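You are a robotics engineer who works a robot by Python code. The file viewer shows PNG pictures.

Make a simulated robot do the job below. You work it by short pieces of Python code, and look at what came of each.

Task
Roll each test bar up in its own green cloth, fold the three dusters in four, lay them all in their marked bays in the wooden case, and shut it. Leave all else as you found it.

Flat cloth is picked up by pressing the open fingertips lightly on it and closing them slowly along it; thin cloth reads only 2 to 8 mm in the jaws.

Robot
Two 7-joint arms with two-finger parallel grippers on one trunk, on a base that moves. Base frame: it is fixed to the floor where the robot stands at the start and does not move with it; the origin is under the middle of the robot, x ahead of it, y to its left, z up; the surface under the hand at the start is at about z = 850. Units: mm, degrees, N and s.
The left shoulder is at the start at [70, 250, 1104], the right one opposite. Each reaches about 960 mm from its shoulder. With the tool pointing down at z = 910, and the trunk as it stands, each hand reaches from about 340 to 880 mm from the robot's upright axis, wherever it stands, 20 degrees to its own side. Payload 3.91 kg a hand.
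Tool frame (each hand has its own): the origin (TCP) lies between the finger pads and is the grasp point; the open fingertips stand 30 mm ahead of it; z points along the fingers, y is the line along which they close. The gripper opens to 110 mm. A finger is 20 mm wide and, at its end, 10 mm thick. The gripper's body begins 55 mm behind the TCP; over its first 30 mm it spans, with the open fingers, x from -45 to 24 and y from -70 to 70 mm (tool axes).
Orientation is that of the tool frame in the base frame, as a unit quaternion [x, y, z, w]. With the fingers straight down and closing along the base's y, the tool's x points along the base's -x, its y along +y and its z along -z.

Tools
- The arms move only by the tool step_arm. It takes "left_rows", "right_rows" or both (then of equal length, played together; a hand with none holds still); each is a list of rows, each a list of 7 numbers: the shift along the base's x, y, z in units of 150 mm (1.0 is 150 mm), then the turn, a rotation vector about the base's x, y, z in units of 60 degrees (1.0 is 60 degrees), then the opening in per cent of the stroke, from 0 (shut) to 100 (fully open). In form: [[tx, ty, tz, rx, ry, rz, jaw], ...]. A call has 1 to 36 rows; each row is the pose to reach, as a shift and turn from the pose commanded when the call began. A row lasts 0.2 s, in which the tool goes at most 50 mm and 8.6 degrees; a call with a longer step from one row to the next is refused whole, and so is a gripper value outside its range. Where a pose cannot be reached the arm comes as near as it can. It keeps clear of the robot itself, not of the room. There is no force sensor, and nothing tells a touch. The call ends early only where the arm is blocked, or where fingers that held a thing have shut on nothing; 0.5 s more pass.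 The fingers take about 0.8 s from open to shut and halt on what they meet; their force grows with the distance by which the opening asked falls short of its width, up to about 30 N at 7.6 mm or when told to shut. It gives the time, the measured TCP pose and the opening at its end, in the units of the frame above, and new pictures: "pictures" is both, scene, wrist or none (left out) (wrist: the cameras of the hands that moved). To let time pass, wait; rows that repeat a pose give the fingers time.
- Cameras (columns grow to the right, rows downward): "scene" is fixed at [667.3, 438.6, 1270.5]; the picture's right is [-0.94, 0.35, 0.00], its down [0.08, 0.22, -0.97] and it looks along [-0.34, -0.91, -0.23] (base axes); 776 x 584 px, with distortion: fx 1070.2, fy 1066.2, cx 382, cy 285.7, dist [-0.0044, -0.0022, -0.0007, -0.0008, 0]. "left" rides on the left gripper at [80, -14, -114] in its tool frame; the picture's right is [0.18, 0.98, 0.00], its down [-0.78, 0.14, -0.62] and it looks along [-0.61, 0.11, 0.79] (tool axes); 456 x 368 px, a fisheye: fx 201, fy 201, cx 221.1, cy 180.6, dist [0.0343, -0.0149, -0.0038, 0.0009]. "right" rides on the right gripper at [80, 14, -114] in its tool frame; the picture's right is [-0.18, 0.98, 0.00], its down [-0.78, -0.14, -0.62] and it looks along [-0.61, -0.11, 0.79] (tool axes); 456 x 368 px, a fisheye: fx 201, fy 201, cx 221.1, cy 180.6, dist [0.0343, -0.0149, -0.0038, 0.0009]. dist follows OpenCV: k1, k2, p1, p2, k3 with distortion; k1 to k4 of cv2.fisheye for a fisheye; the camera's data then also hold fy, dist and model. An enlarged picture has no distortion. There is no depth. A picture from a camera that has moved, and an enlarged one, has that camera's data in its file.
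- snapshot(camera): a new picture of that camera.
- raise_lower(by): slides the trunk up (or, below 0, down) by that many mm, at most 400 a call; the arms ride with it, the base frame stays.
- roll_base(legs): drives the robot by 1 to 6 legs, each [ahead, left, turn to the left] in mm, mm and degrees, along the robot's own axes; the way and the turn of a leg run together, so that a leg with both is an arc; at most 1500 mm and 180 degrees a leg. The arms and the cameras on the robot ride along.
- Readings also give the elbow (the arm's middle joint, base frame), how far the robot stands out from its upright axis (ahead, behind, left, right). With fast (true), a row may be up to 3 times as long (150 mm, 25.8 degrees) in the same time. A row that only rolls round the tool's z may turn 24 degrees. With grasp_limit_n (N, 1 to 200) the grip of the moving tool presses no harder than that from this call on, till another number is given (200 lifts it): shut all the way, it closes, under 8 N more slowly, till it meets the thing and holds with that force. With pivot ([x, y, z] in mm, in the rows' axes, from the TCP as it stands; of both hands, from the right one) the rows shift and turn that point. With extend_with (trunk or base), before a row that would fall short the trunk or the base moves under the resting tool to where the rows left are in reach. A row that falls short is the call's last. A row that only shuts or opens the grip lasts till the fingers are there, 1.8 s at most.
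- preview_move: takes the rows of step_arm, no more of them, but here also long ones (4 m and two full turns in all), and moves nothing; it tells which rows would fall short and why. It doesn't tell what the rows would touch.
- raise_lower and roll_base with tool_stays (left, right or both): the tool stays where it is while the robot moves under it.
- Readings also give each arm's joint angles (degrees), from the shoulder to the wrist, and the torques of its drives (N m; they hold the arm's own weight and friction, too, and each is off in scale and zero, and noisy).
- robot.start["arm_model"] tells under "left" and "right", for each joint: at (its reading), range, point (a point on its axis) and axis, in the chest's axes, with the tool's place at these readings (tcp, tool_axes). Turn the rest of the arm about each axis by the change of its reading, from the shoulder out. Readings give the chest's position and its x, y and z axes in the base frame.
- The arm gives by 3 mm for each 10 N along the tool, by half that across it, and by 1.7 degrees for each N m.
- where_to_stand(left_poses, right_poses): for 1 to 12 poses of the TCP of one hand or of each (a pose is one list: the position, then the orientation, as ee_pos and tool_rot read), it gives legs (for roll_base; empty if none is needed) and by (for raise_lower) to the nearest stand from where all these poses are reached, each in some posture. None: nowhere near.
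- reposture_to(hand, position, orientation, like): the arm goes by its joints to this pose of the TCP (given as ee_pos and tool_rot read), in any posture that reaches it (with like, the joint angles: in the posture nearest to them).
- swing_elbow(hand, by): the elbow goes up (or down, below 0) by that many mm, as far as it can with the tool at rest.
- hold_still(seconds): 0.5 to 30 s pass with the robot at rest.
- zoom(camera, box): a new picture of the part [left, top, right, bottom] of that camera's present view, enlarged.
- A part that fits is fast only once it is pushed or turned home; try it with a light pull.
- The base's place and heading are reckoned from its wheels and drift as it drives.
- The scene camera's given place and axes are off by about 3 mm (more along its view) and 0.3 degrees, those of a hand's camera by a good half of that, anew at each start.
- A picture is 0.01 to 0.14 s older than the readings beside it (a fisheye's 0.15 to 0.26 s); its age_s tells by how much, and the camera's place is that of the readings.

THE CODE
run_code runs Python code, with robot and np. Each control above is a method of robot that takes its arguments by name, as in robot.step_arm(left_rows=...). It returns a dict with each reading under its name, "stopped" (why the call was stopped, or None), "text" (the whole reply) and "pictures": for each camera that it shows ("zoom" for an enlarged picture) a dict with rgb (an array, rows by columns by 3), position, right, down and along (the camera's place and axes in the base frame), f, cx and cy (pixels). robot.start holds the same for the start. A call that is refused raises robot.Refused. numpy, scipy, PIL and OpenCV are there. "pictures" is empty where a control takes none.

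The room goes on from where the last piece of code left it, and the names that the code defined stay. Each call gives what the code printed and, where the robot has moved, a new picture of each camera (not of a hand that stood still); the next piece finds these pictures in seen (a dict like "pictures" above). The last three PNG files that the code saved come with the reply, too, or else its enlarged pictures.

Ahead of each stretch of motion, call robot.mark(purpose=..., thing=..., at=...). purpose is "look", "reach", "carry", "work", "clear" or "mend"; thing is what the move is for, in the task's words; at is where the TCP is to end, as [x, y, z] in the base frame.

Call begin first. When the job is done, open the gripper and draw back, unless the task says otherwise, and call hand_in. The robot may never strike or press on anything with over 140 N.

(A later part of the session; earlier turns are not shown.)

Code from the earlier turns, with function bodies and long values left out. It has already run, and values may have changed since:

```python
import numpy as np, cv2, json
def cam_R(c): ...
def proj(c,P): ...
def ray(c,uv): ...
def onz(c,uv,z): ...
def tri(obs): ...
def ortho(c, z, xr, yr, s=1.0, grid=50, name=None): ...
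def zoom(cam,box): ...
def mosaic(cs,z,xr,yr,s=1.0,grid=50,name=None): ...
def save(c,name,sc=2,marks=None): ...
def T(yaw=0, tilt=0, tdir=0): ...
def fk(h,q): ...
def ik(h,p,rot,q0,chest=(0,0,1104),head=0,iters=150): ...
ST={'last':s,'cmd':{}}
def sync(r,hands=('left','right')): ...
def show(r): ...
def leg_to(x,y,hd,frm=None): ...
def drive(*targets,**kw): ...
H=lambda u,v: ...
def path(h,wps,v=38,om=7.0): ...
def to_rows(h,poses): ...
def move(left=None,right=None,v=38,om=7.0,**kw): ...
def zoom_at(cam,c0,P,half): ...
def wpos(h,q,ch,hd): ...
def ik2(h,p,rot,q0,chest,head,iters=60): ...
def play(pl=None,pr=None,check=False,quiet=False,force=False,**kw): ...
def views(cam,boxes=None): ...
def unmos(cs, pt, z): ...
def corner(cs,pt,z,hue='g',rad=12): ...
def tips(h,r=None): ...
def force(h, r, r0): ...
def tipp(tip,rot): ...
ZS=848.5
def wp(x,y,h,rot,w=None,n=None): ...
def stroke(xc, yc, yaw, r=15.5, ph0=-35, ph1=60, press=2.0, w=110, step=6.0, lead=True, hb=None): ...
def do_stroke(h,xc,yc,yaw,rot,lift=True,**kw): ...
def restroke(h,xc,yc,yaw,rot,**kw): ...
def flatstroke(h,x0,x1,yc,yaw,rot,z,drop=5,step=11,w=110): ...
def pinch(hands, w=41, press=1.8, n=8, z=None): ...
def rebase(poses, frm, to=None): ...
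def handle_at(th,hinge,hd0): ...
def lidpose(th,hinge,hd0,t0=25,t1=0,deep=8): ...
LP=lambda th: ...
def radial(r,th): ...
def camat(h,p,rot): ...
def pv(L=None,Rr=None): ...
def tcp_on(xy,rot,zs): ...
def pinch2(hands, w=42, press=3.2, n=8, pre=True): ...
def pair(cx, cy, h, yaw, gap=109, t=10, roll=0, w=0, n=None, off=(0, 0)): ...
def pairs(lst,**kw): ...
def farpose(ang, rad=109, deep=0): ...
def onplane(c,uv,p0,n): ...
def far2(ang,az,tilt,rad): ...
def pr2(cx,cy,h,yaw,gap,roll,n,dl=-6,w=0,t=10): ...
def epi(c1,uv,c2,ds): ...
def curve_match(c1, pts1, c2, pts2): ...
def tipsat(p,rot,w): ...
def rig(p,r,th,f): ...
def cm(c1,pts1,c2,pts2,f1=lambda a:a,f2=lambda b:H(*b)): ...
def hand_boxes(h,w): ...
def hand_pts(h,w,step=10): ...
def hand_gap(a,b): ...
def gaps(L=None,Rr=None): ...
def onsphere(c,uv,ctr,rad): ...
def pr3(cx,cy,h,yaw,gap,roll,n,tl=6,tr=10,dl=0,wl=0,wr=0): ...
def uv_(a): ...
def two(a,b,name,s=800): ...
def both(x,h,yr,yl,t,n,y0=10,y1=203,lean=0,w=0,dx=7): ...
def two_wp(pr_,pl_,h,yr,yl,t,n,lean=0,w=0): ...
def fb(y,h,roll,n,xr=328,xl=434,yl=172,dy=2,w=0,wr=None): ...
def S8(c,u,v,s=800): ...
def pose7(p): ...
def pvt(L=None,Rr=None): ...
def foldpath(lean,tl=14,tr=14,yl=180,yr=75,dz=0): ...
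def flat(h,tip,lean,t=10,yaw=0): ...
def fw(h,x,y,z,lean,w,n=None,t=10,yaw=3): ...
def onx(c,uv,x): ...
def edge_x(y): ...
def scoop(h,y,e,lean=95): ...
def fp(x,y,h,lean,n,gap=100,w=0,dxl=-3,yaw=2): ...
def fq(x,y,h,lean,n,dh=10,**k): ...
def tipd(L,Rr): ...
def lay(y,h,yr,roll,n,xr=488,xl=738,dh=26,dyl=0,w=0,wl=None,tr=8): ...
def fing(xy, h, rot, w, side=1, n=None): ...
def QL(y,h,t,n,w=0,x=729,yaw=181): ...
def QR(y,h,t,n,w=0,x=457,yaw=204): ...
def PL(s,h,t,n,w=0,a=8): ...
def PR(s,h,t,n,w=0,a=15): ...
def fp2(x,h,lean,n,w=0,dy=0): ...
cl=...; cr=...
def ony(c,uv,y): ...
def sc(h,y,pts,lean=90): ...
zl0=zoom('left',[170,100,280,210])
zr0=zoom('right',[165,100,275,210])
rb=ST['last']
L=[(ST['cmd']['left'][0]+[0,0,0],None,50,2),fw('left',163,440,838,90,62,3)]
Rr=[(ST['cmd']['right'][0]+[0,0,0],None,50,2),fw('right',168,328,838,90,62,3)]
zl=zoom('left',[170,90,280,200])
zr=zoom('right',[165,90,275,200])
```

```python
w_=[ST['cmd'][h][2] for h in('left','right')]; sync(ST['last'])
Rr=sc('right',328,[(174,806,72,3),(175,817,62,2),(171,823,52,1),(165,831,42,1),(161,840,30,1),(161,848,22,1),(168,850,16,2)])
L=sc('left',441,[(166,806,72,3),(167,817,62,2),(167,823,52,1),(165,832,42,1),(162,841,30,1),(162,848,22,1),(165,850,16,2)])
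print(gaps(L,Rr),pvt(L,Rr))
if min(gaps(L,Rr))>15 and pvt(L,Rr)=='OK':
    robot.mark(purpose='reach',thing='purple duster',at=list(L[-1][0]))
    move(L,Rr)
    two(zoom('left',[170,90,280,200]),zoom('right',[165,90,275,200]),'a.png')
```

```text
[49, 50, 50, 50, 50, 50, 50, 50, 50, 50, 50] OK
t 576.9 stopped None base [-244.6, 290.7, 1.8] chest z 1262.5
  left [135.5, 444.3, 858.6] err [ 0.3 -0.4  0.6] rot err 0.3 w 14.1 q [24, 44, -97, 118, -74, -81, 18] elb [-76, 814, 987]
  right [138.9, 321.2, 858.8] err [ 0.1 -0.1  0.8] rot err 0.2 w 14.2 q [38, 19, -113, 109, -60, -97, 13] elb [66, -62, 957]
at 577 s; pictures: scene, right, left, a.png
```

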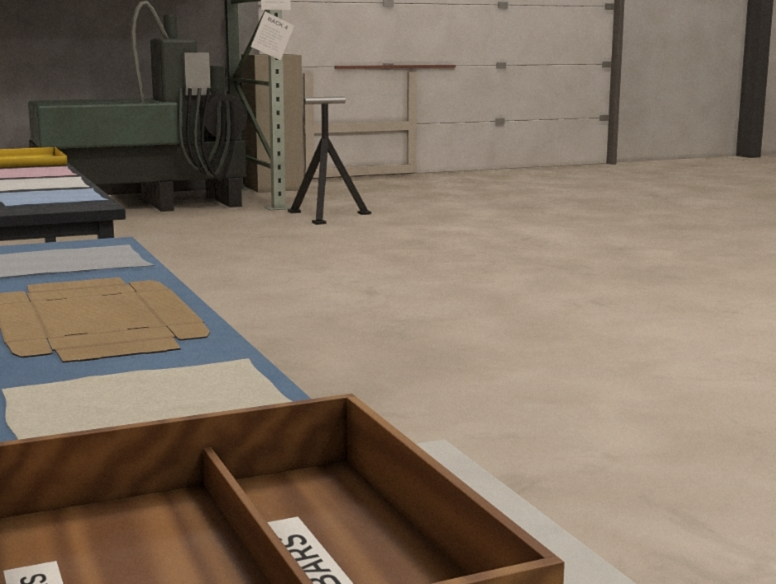

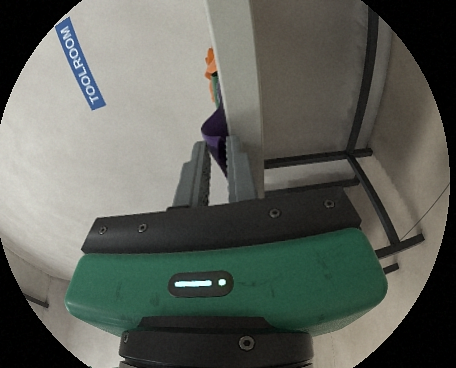

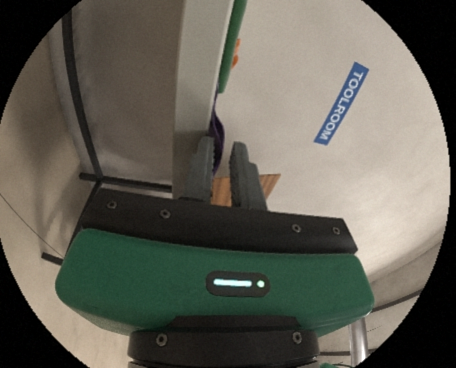

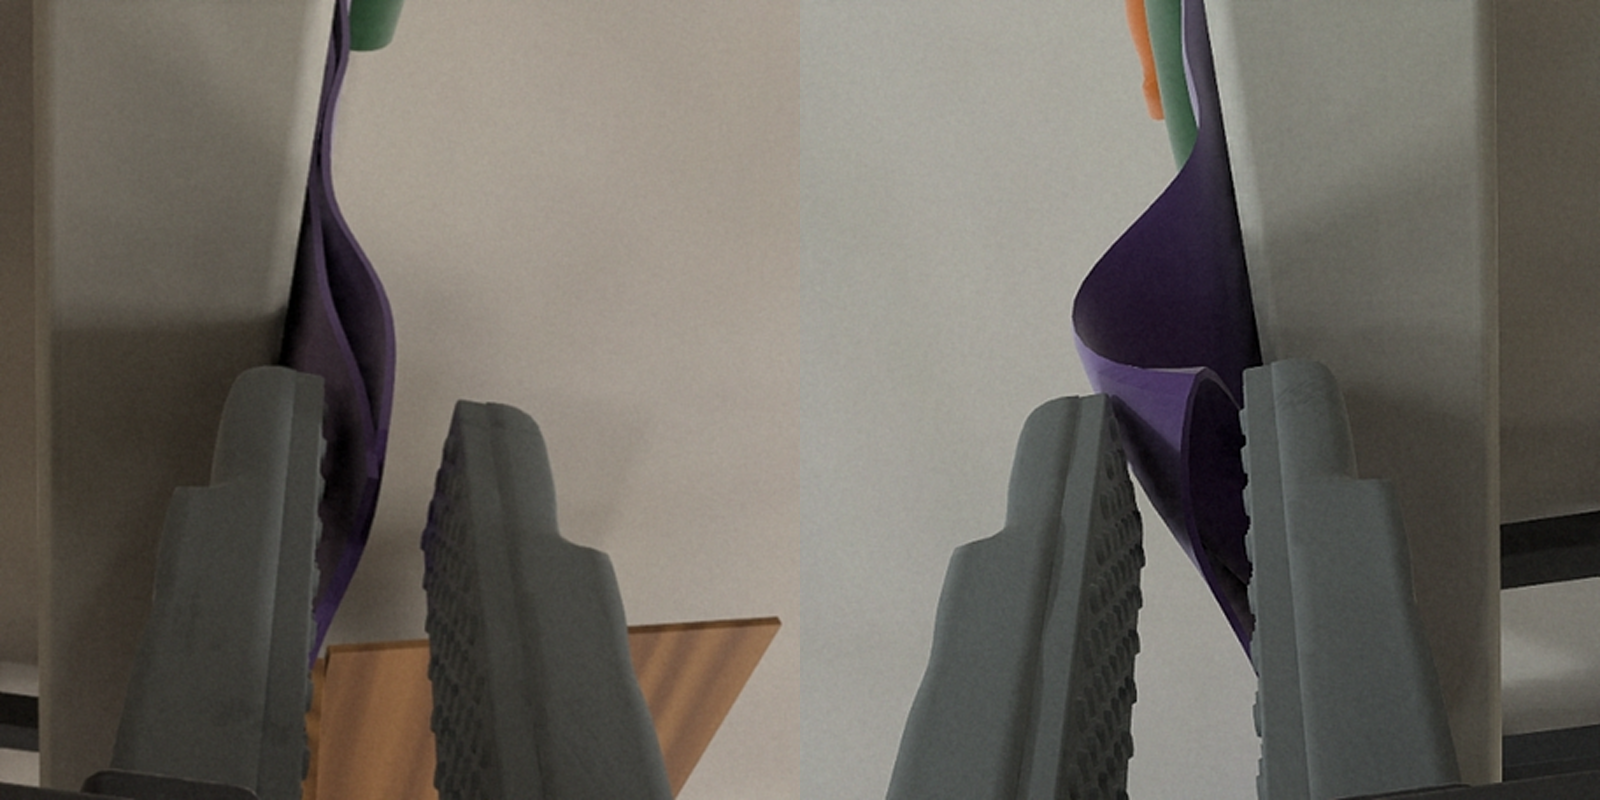

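```python
Rr=sc('right',326,[(160,853,26,2),(153,856,26,2)])
move(None,Rr)
two(zoom('left',[170,90,280,200]),zoom('right',[165,90,275,200]),'a.png')
```

```text
t 578.1 stopped None base [-244.6, 290.7, 1.8] chest z 1262.5
  left [135.1, 444.2, 858.7] err [-0.1 -0.5  0.7] rot err 0.3 w 14.1 q [24, 44, -97, 118, -74, -81, 18] elb [-76, 814, 987]
  right [123.7, 318.6, 869.3] err [-0.1 -0.7  0.3] rot err 0.2 w 23.2 q [37, 20, -113, 112, -62, -98, 10] elb [58, -65, 952]
at 578 s; pictures: scene, right, a.png
```

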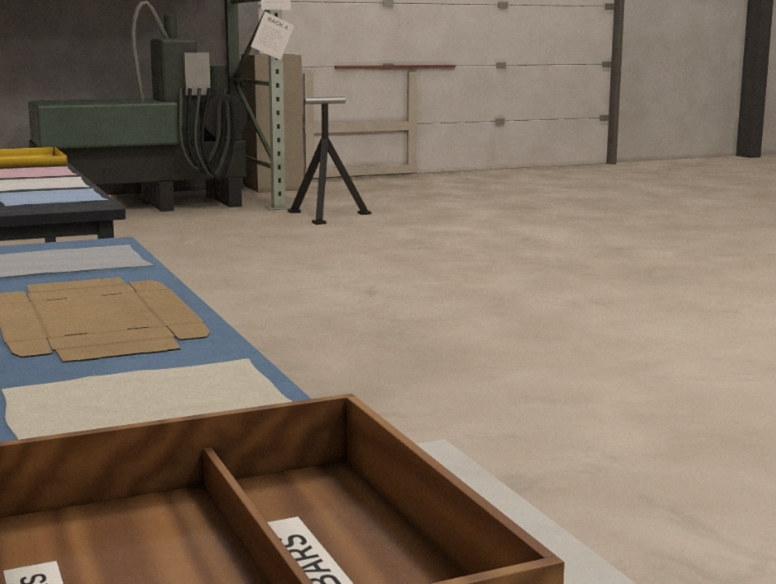

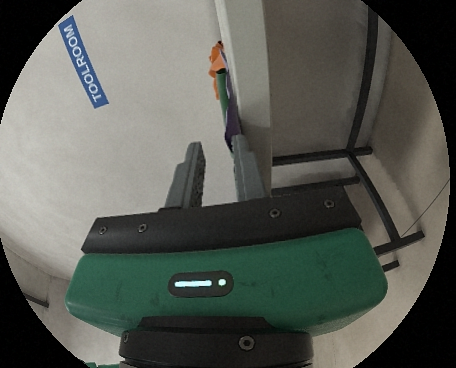

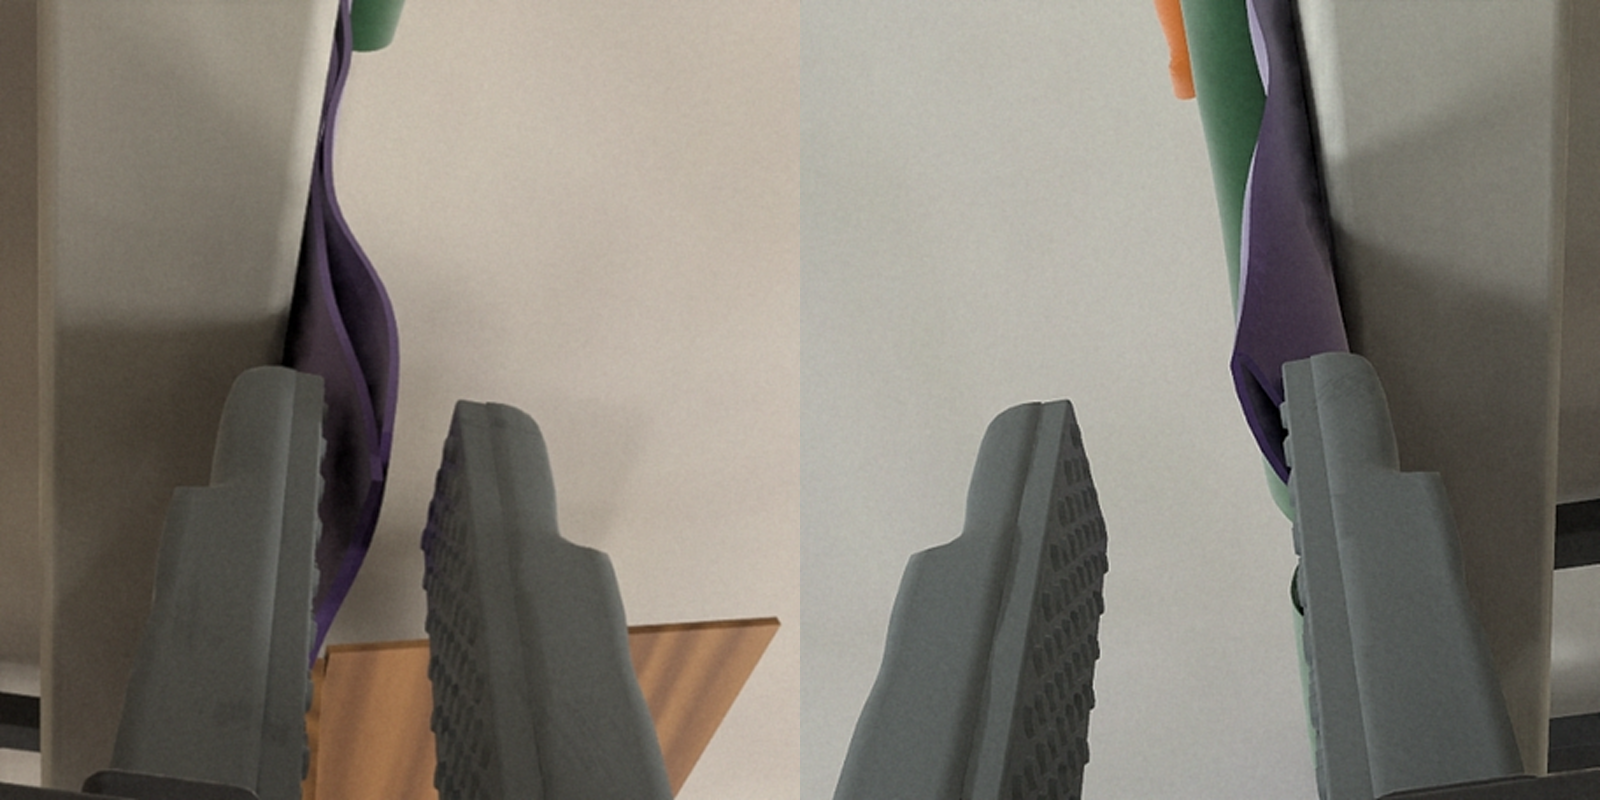

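```python
def lf(h,x,y,z,lean,w,n=None,yaw=3):
    rot=flat(h,[0,0,0],lean,10,yaw)[1]; sd=1 if h=='right' else -1
    return (np.array([x,y,z],float)-rot.apply([0,sd*w/2,30.]),rot,w/1.1,n)
Rr=[lf('right',155,326,858,101,24,2),lf('right',172,326,857,102,20,3)]
L=[lf('left',165,442,854,99,16,2),lf('left',170,442,856,100,16,3)]
print(gaps(L,Rr),pvt(L,Rr))
if pvt(L,Rr)=='OK':
    move(L,Rr)
    two(zoom('left',[170,90,280,200]),zoom('right',[165,90,275,200]),'a.png')
```

```text
[54, 54, 54, 53, 53] OK
t 579.7 stopped None base [-244.7, 290.7, 1.8] chest z 1263.1
  left [139.5, 445.3, 858.8] err [ 0.2 -0.3  0.1] rot err 0.1 w 14.1 q [23, 43, -98, 112, -84, -84, 21] elb [-74, 805, 979]
  right [141.7, 318.8, 860.7] err [ 0.4 -0.4  0.1] rot err 0.2 w 17.3 q [35, 19, -112, 103, -73, -96, 14] elb [50, -62, 946]
at 580 s; pictures: scene, right, left, a.png
```

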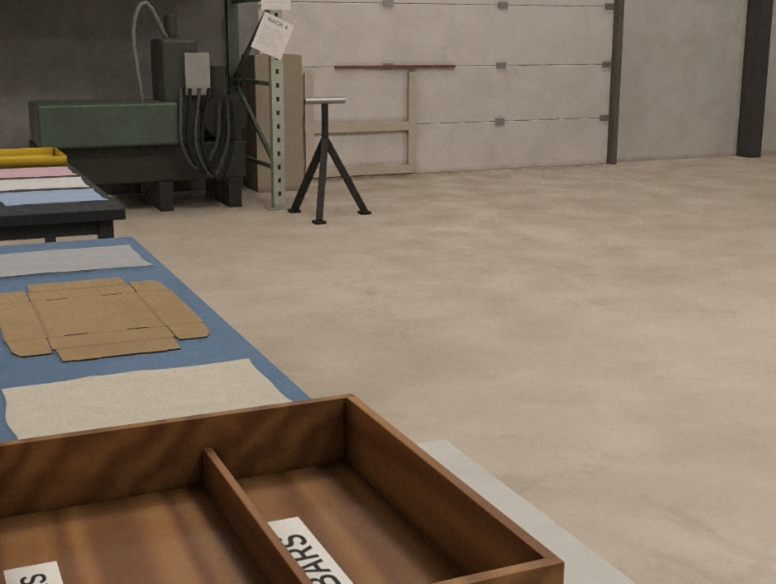

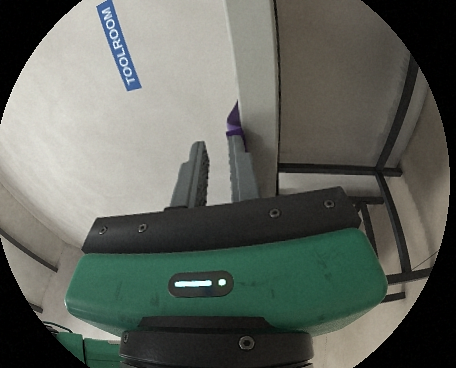

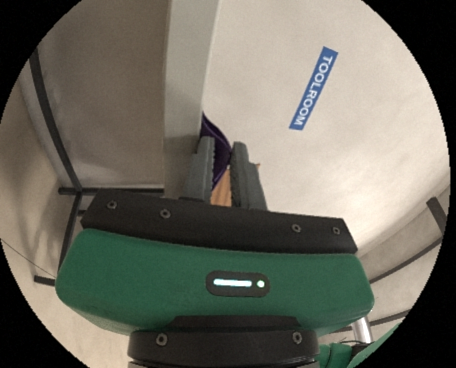

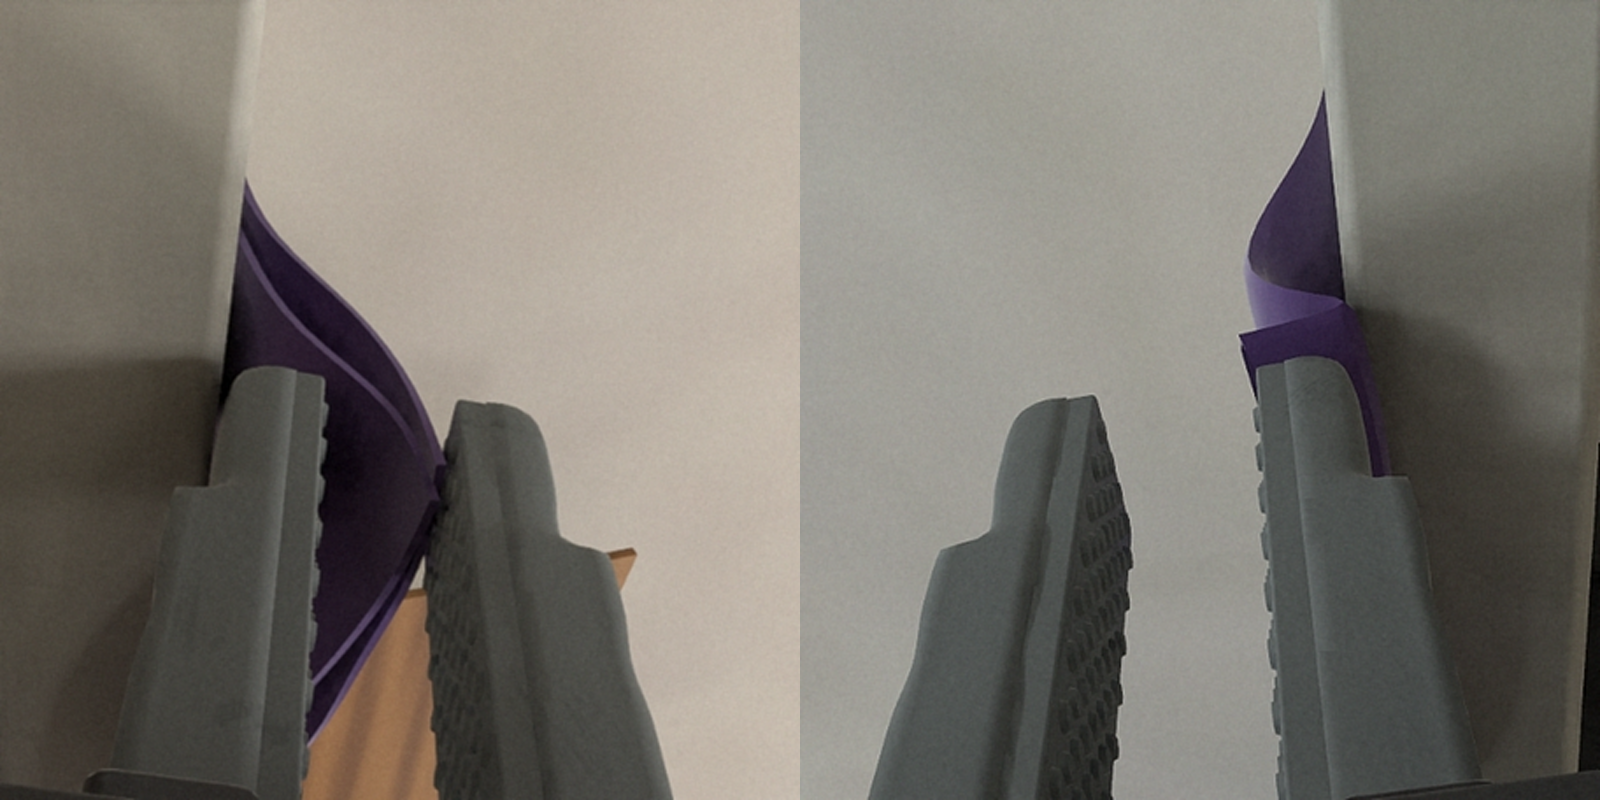

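```python
L=[lf('left',170,442,857,98,0,4)]
Rr=[lf('right',158,326,856,98,26,2),lf('right',146,326,850,92,40,2)]
move(L,Rr)
two(zoom('left',[170,90,280,200]),zoom('right',[165,80,285,200]),'a.png')
```

```text
t 580.9 stopped None base [-244.6, 290.7, 1.8] chest z 1263.1
  left [141.2, 445.5, 853.4] err [ 0.7 -0.2  0.5] rot err 0.3 w 2.7 q [23, 43, -97, 112, -82, -83, 21] elb [-74, 805, 979]
  right [115.8, 318.8, 869.6] err [-0.3 -0.4  0.6] rot err 0.2 w 36.3 q [33, 21, -110, 111, -67, -96, 8] elb [37, -71, 940]
at 581 s; pictures: scene, right, left, a.png
```

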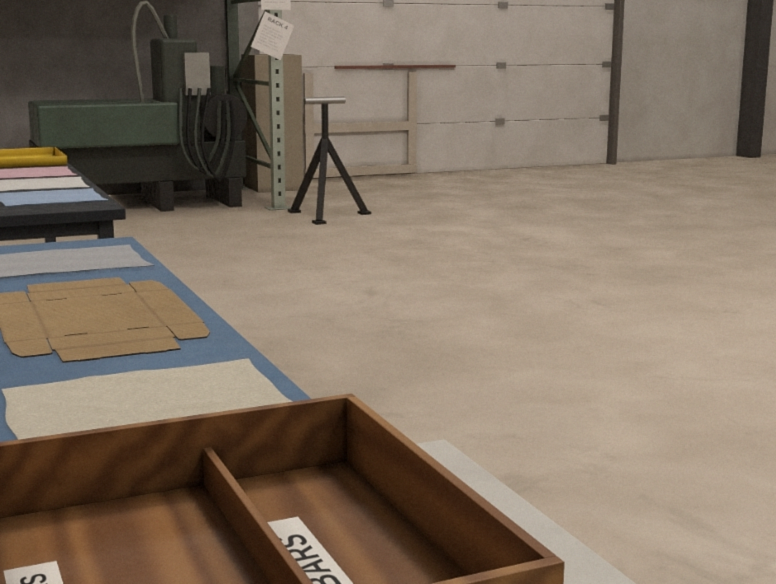

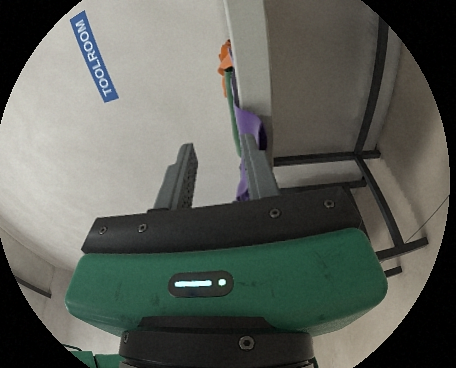

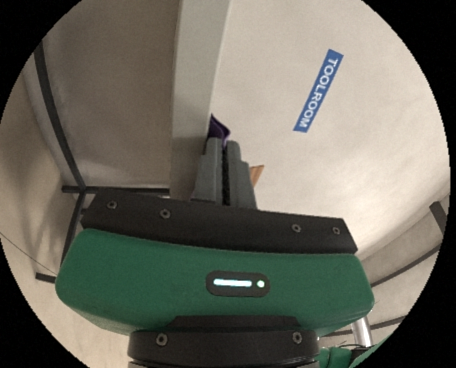

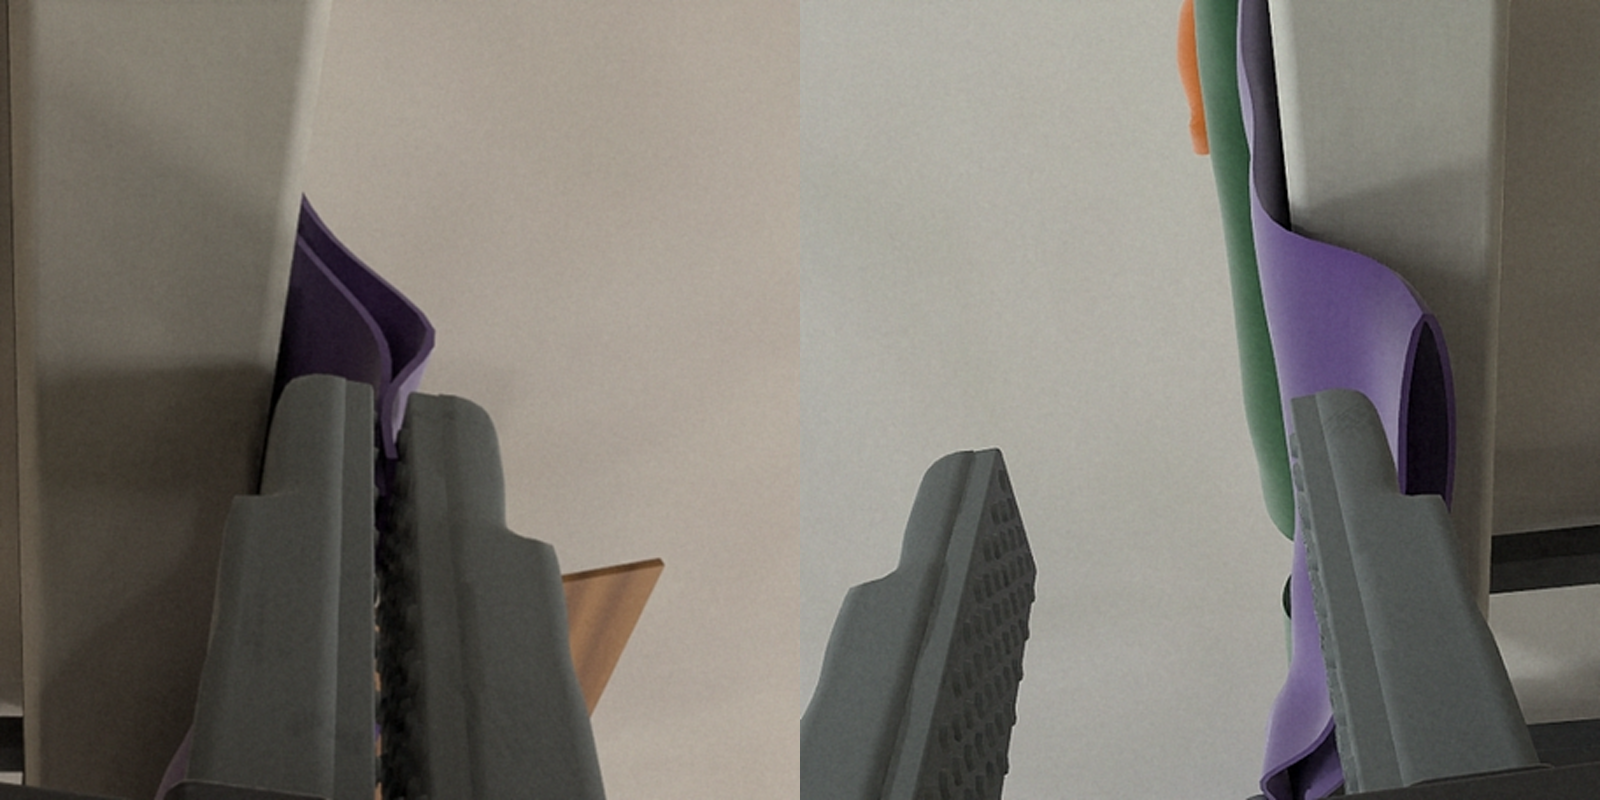

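```python
zr=zoom('right',[165,80,285,200])
print(ony(zr,S8(zr,625,315),308).round(0),ony(zr,S8(zr,570,262),308).round(0),ony(zr,S8(zr,480,230),308).round(0),ony(zr,S8(zr,655,420),328).round(0))
Rr=[lf('right',142,326,822,92,56,3),lf('right',172,326,817,94,56,3),lf('right',173,326,832,97,40,2),lf('right',171,326,848,98,24,2)]
print(gaps(None,Rr),pvt(None,Rr))
move(None,Rr)
two(zoom('left',[170,90,280,200]),zoom('right',[165,80,285,200]),'a.png')
```

```text
[[154. 308. 835.]] [[168. 308. 840.]] [[179. 308. 852.]] [[157. 328. 831.]]
[56, 56, 56, 56, 54, 53, 53, 53, 53, 53] OK
t 583.3 stopped None base [-244.6, 290.7, 1.8] chest z 1261.9
  left [141.2, 445.3, 853.5] err [ 0.7 -0.4  0.6] rot err 0.3 w 2.7 q [23, 43, -97, 112, -82, -83, 21] elb [-74, 805, 979]
  right [140.6, 319.5, 855.7] err [ 0.2  0.3 -0.1] rot err 0.2 w 22.0 q [35, 20, -111, 104, -70, -95, 13] elb [47, -65, 944]
at 583 s; pictures: scene, right, a.png
```

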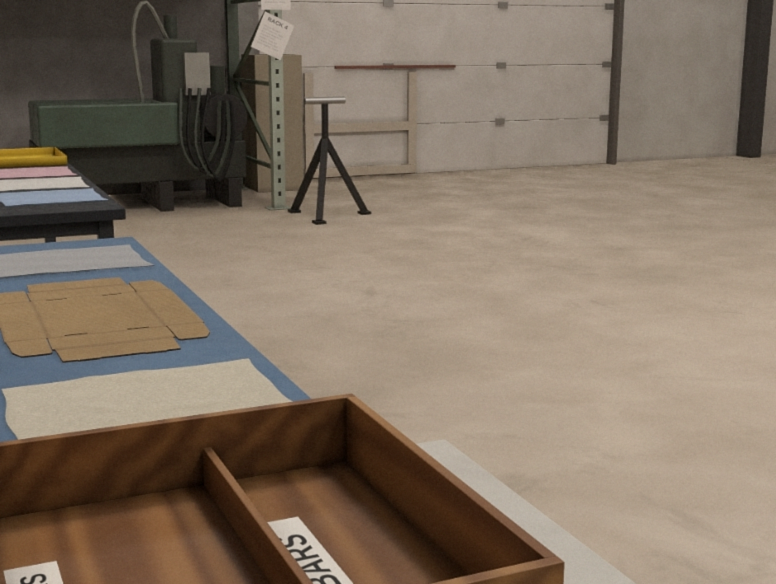

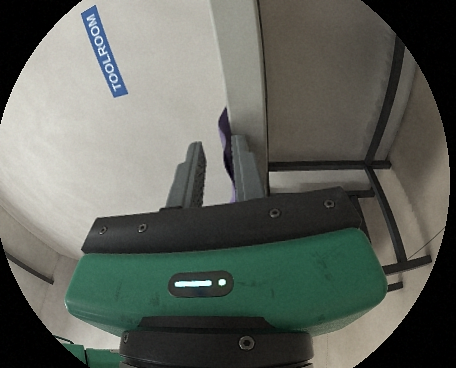

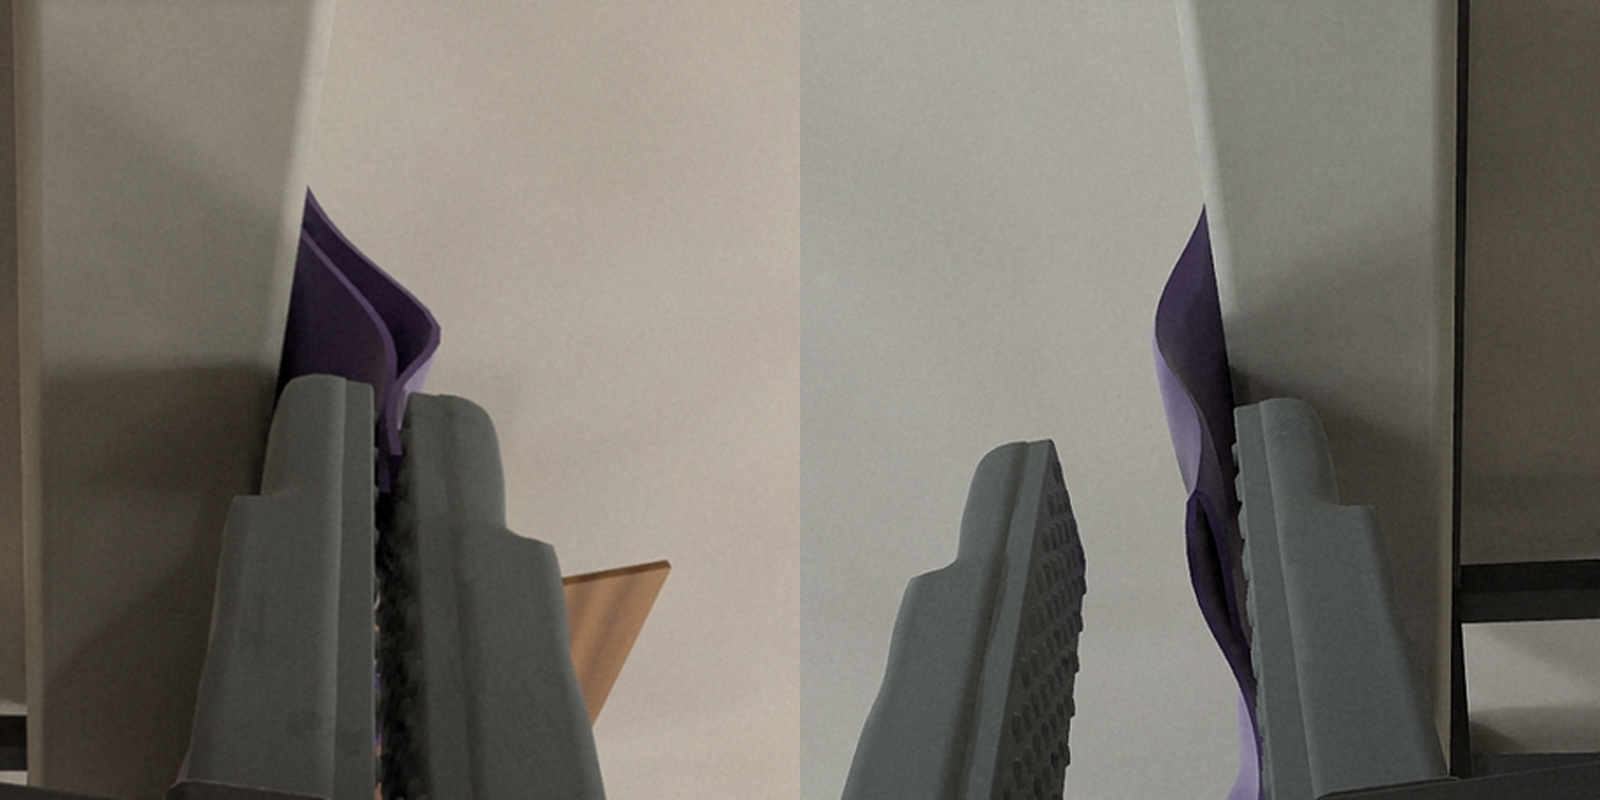

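```python
r=move(None,[lf('right',171,326,853,97,0,4)])
def fp2(x,h,lean,n,w=0,dy=0,dxl=-4): return fw('left',x+dxl,442+dy,ZS+h,lean,w,n),fw('right',x,327+dy,ZS+h,lean,w,n)
pp=[(178,22,84,2,0,0,-2),(204,48,62,3,0,1),(246,88,36,4,0,2),(288,124,8,4,0,3),(330,102,-10,3,0,4),(366,68,-20,2,0,5)]
L=[fp2(*p)[0] for p in pp]; Rr=[fp2(*p)[1] for p in pp]
print(gaps(L,Rr),pvt(L,Rr))
if r['right_width']>2.2 and min(gaps(L,Rr))>15 and pvt(L,Rr)=='OK':
    robot.mark(purpose='work',thing='purple duster',at=list(L[-1][0]))
    move(L,Rr)
    VL=views('left'); VR=views('right')
    two(VL[0],VR[0],'a.png')
    mosaic(VL,ZS+2,(200,560),(240,560),2,50,'b.png')
    mosaic(VR,ZS+2,(200,560),(240,560),2,50,'c.png')
```

```text
t 584.6 stopped None base [-244.6, 290.7, 1.8] chest z 1261.9
  left [141.1, 445.3, 853.5] err [ 0.6 -0.4  0.6] rot err 0.3 w 2.7 q [23, 43, -97, 112, -82, -83, 21] elb [-74, 805, 979]
  right [142.2, 319.3, 850.1] err [0.2 0.  0.7] rot err 0.2 w 2.7 q [35, 20, -111, 104, -69, -95, 14] elb [45, -65, 943]
[53, 52, 52, 52, 52, 52, 52, 52, 52, 52, 52, 52, 52, 52, 52, 52, 52, 52] OK
t 588.6 stopped None base [-244.6, 290.7, 1.8] chest z 1262.9
  left [371.8, 452.9, 944.4] err [-0.   0.2  0.1] rot err 0.4 w 2.7 q [65, 27, -68, 76, 87, -99, -41] elb [142, 722, 1114]
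  right [376.3, 327.7, 945.0] err [-0.1  0.4  0.7] rot err 0.2 w 2.7 q [63, 7, -63, 65, 77, -102, -37] elb [190, 23, 1087]
at 589 s; pictures: scene, right, left, a.png, b.png, c.png
```

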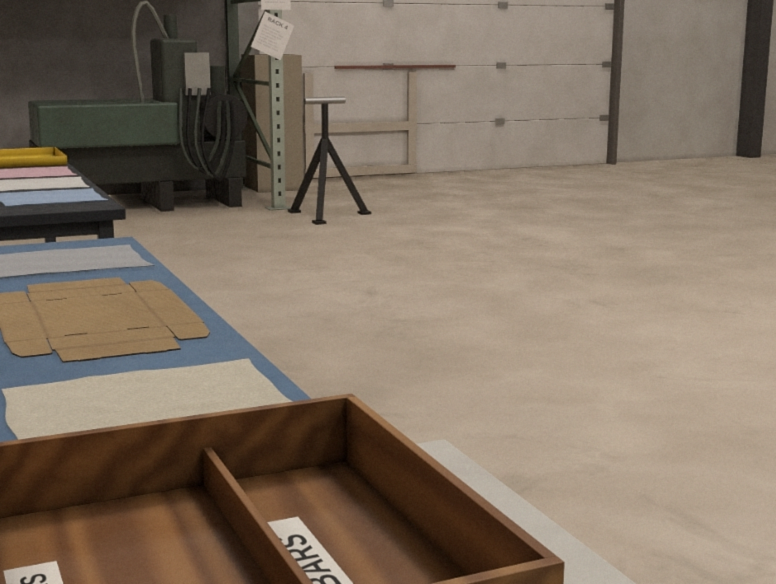

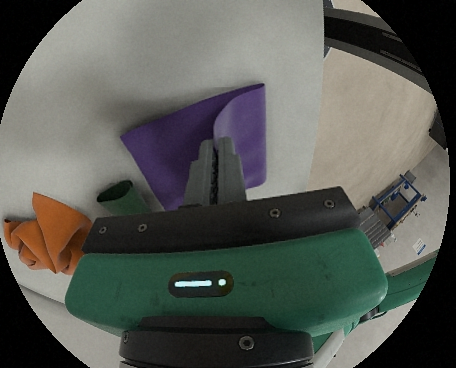

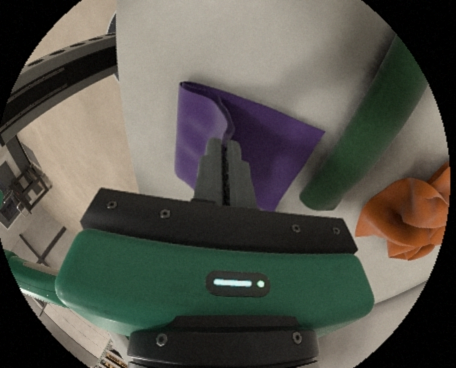

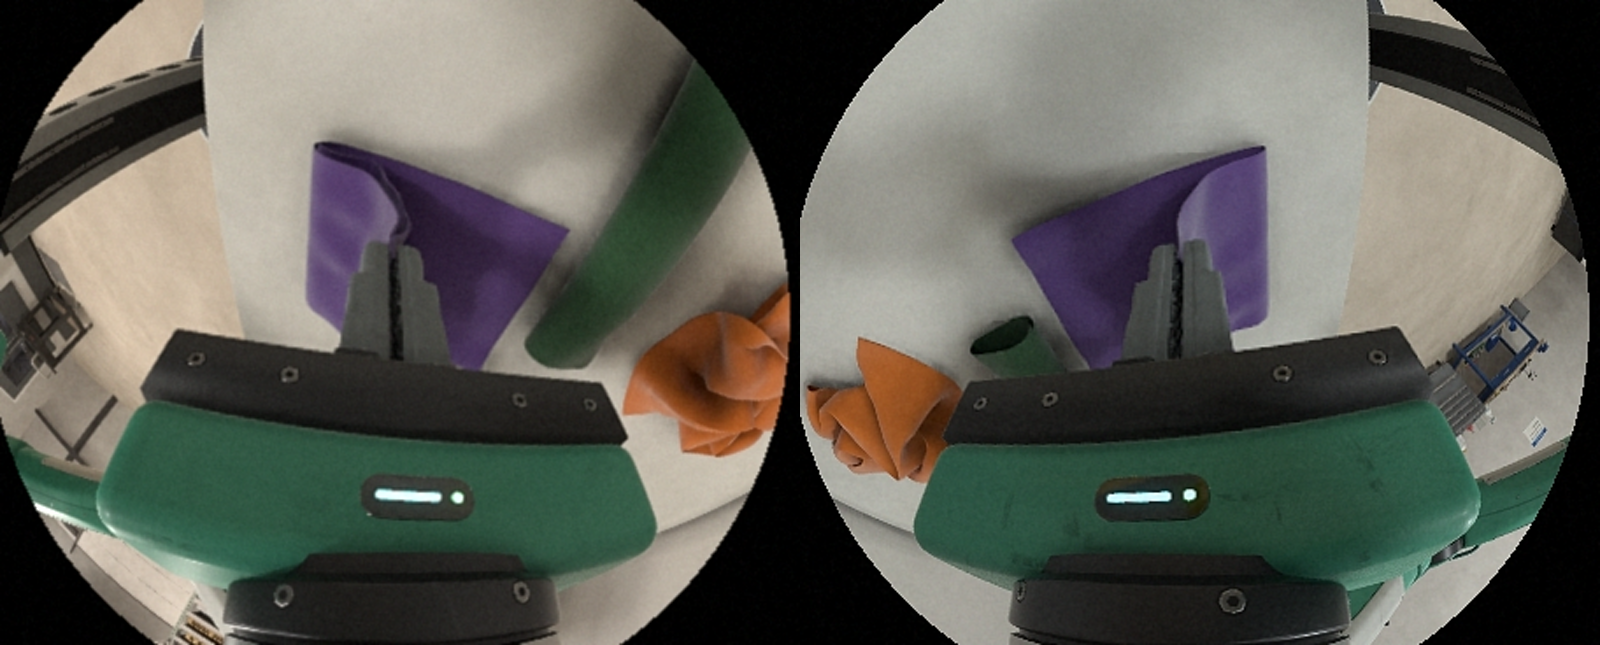

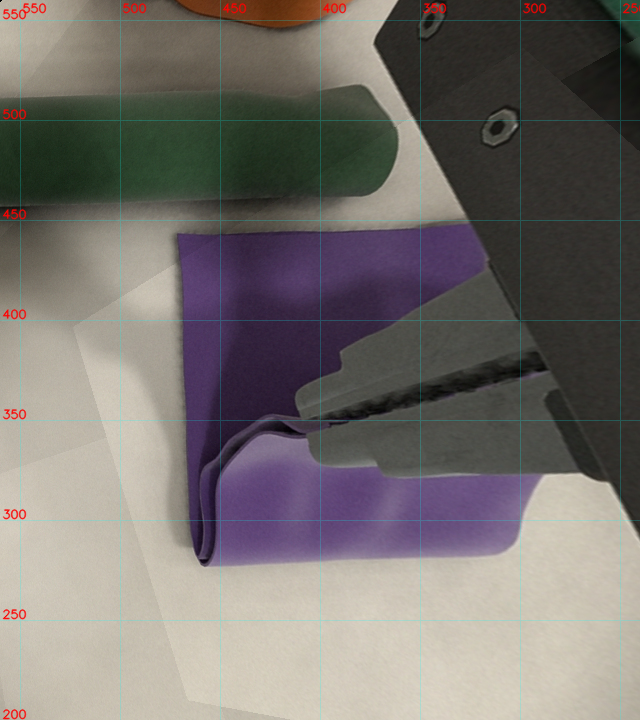

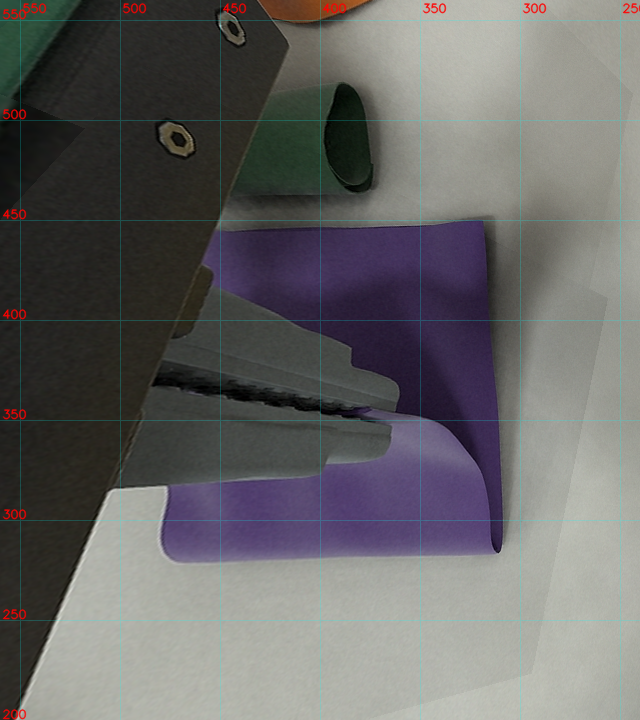

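```python
c=VR[0]; pts=[(284,311),(300,315),(320,318),(335,327),(347,341),(352,358),(355,375)]
Q=np.array([ony(c,proj(c,[[x,y,ZS+2]]),311+ (i*0.4))[0] for i,(x,y) in enumerate(pts)]); print((Q-[0,0,ZS]).round(0), np.linalg.norm(np.diff(Q[:,[0,2]],axis=0),axis=1).sum())
c=VL[0]; pts=[(277,458),(300,453),(324,451),(337,440),(343,425),(342,408)]
Q=np.array([ony(c,proj(c,[[x,y,ZS+2]]),463)[0] for i,(x,y) in enumerate(pts)]); print((Q-[0,0,ZS]).round(0), np.linalg.norm(np.diff(Q[:,[0,2]],axis=0),axis=1).sum())
two(zoom('left',[165,70,275,180]),zoom('right',[175,70,285,180]),'a.png')
```

```text
[[284. 311.   2.]
 [304. 311.  10.]
 [326. 312.  15.]
 [345. 312.  31.]
 [360. 313.  50.]
 [369. 313.  68.]
 [374. 313.  82.]] 128.04380875607234
[[283. 463.  12.]
 [309. 463.  21.]
 [331. 463.  25.]
 [347. 463.  41.]
 [356. 463.  59.]
 [359. 463.  75.]] 109.42658482413515
at 589 s; pictures: a.png
```

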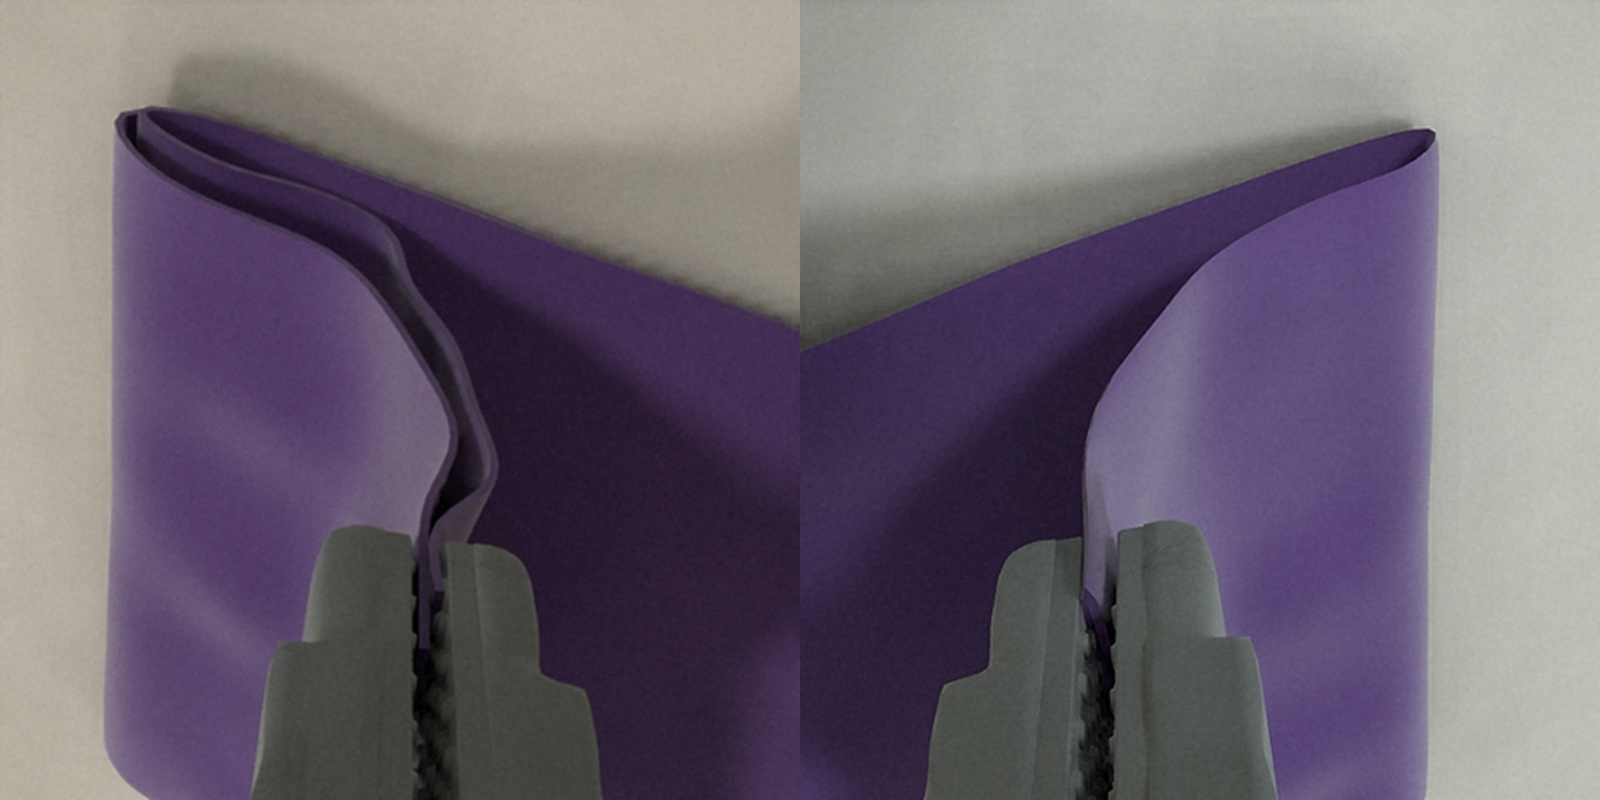

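```python
pp=[(342,108,-14,2,0,5),(306,136,-4,2,0,4),(344,112,-12,2,0,5),(380,74,-22,2,0,6),(404,44,-28,2,0,7)]
L=[fp2(*p)[0] for p in pp]; Rr=[fp2(*p)[1] for p in pp]
print(gaps(L,Rr),pvt(L,Rr))
if min(gaps(L,Rr))>15 and pvt(L,Rr)=='OK':
    move(L,Rr)
    VL=views('left'); VR=views('right')
    two(VL[0],VR[0],'a.png')
    mosaic(VL,ZS+2,(200,560),(240,560),2,50,'b.png')
    mosaic(VR,ZS+2,(200,560),(240,560),2,50,'c.png')
```

```text
[52, 52, 52, 52, 52, 52, 52, 52, 52, 52] OK
t 591.3 stopped None base [-244.7, 290.7, 1.8] chest z 1262.7
  left [414.4, 454.8, 918.5] err [ 0.8 -0.1 -0.1] rot err 0.3 w 2.7 q [66, 18, -69, 54, 88, -104, -52] elb [168, 664, 1115]
  right [419.2, 330.0, 919.0] err [1.1 0.5 0.4] rot err 0.1 w 2.7 q [68, -2, -66, 38, 82, -103, -50] elb [202, 87, 1120]
at 592 s; pictures: scene, right, left, a.png, b.png, c.png
```

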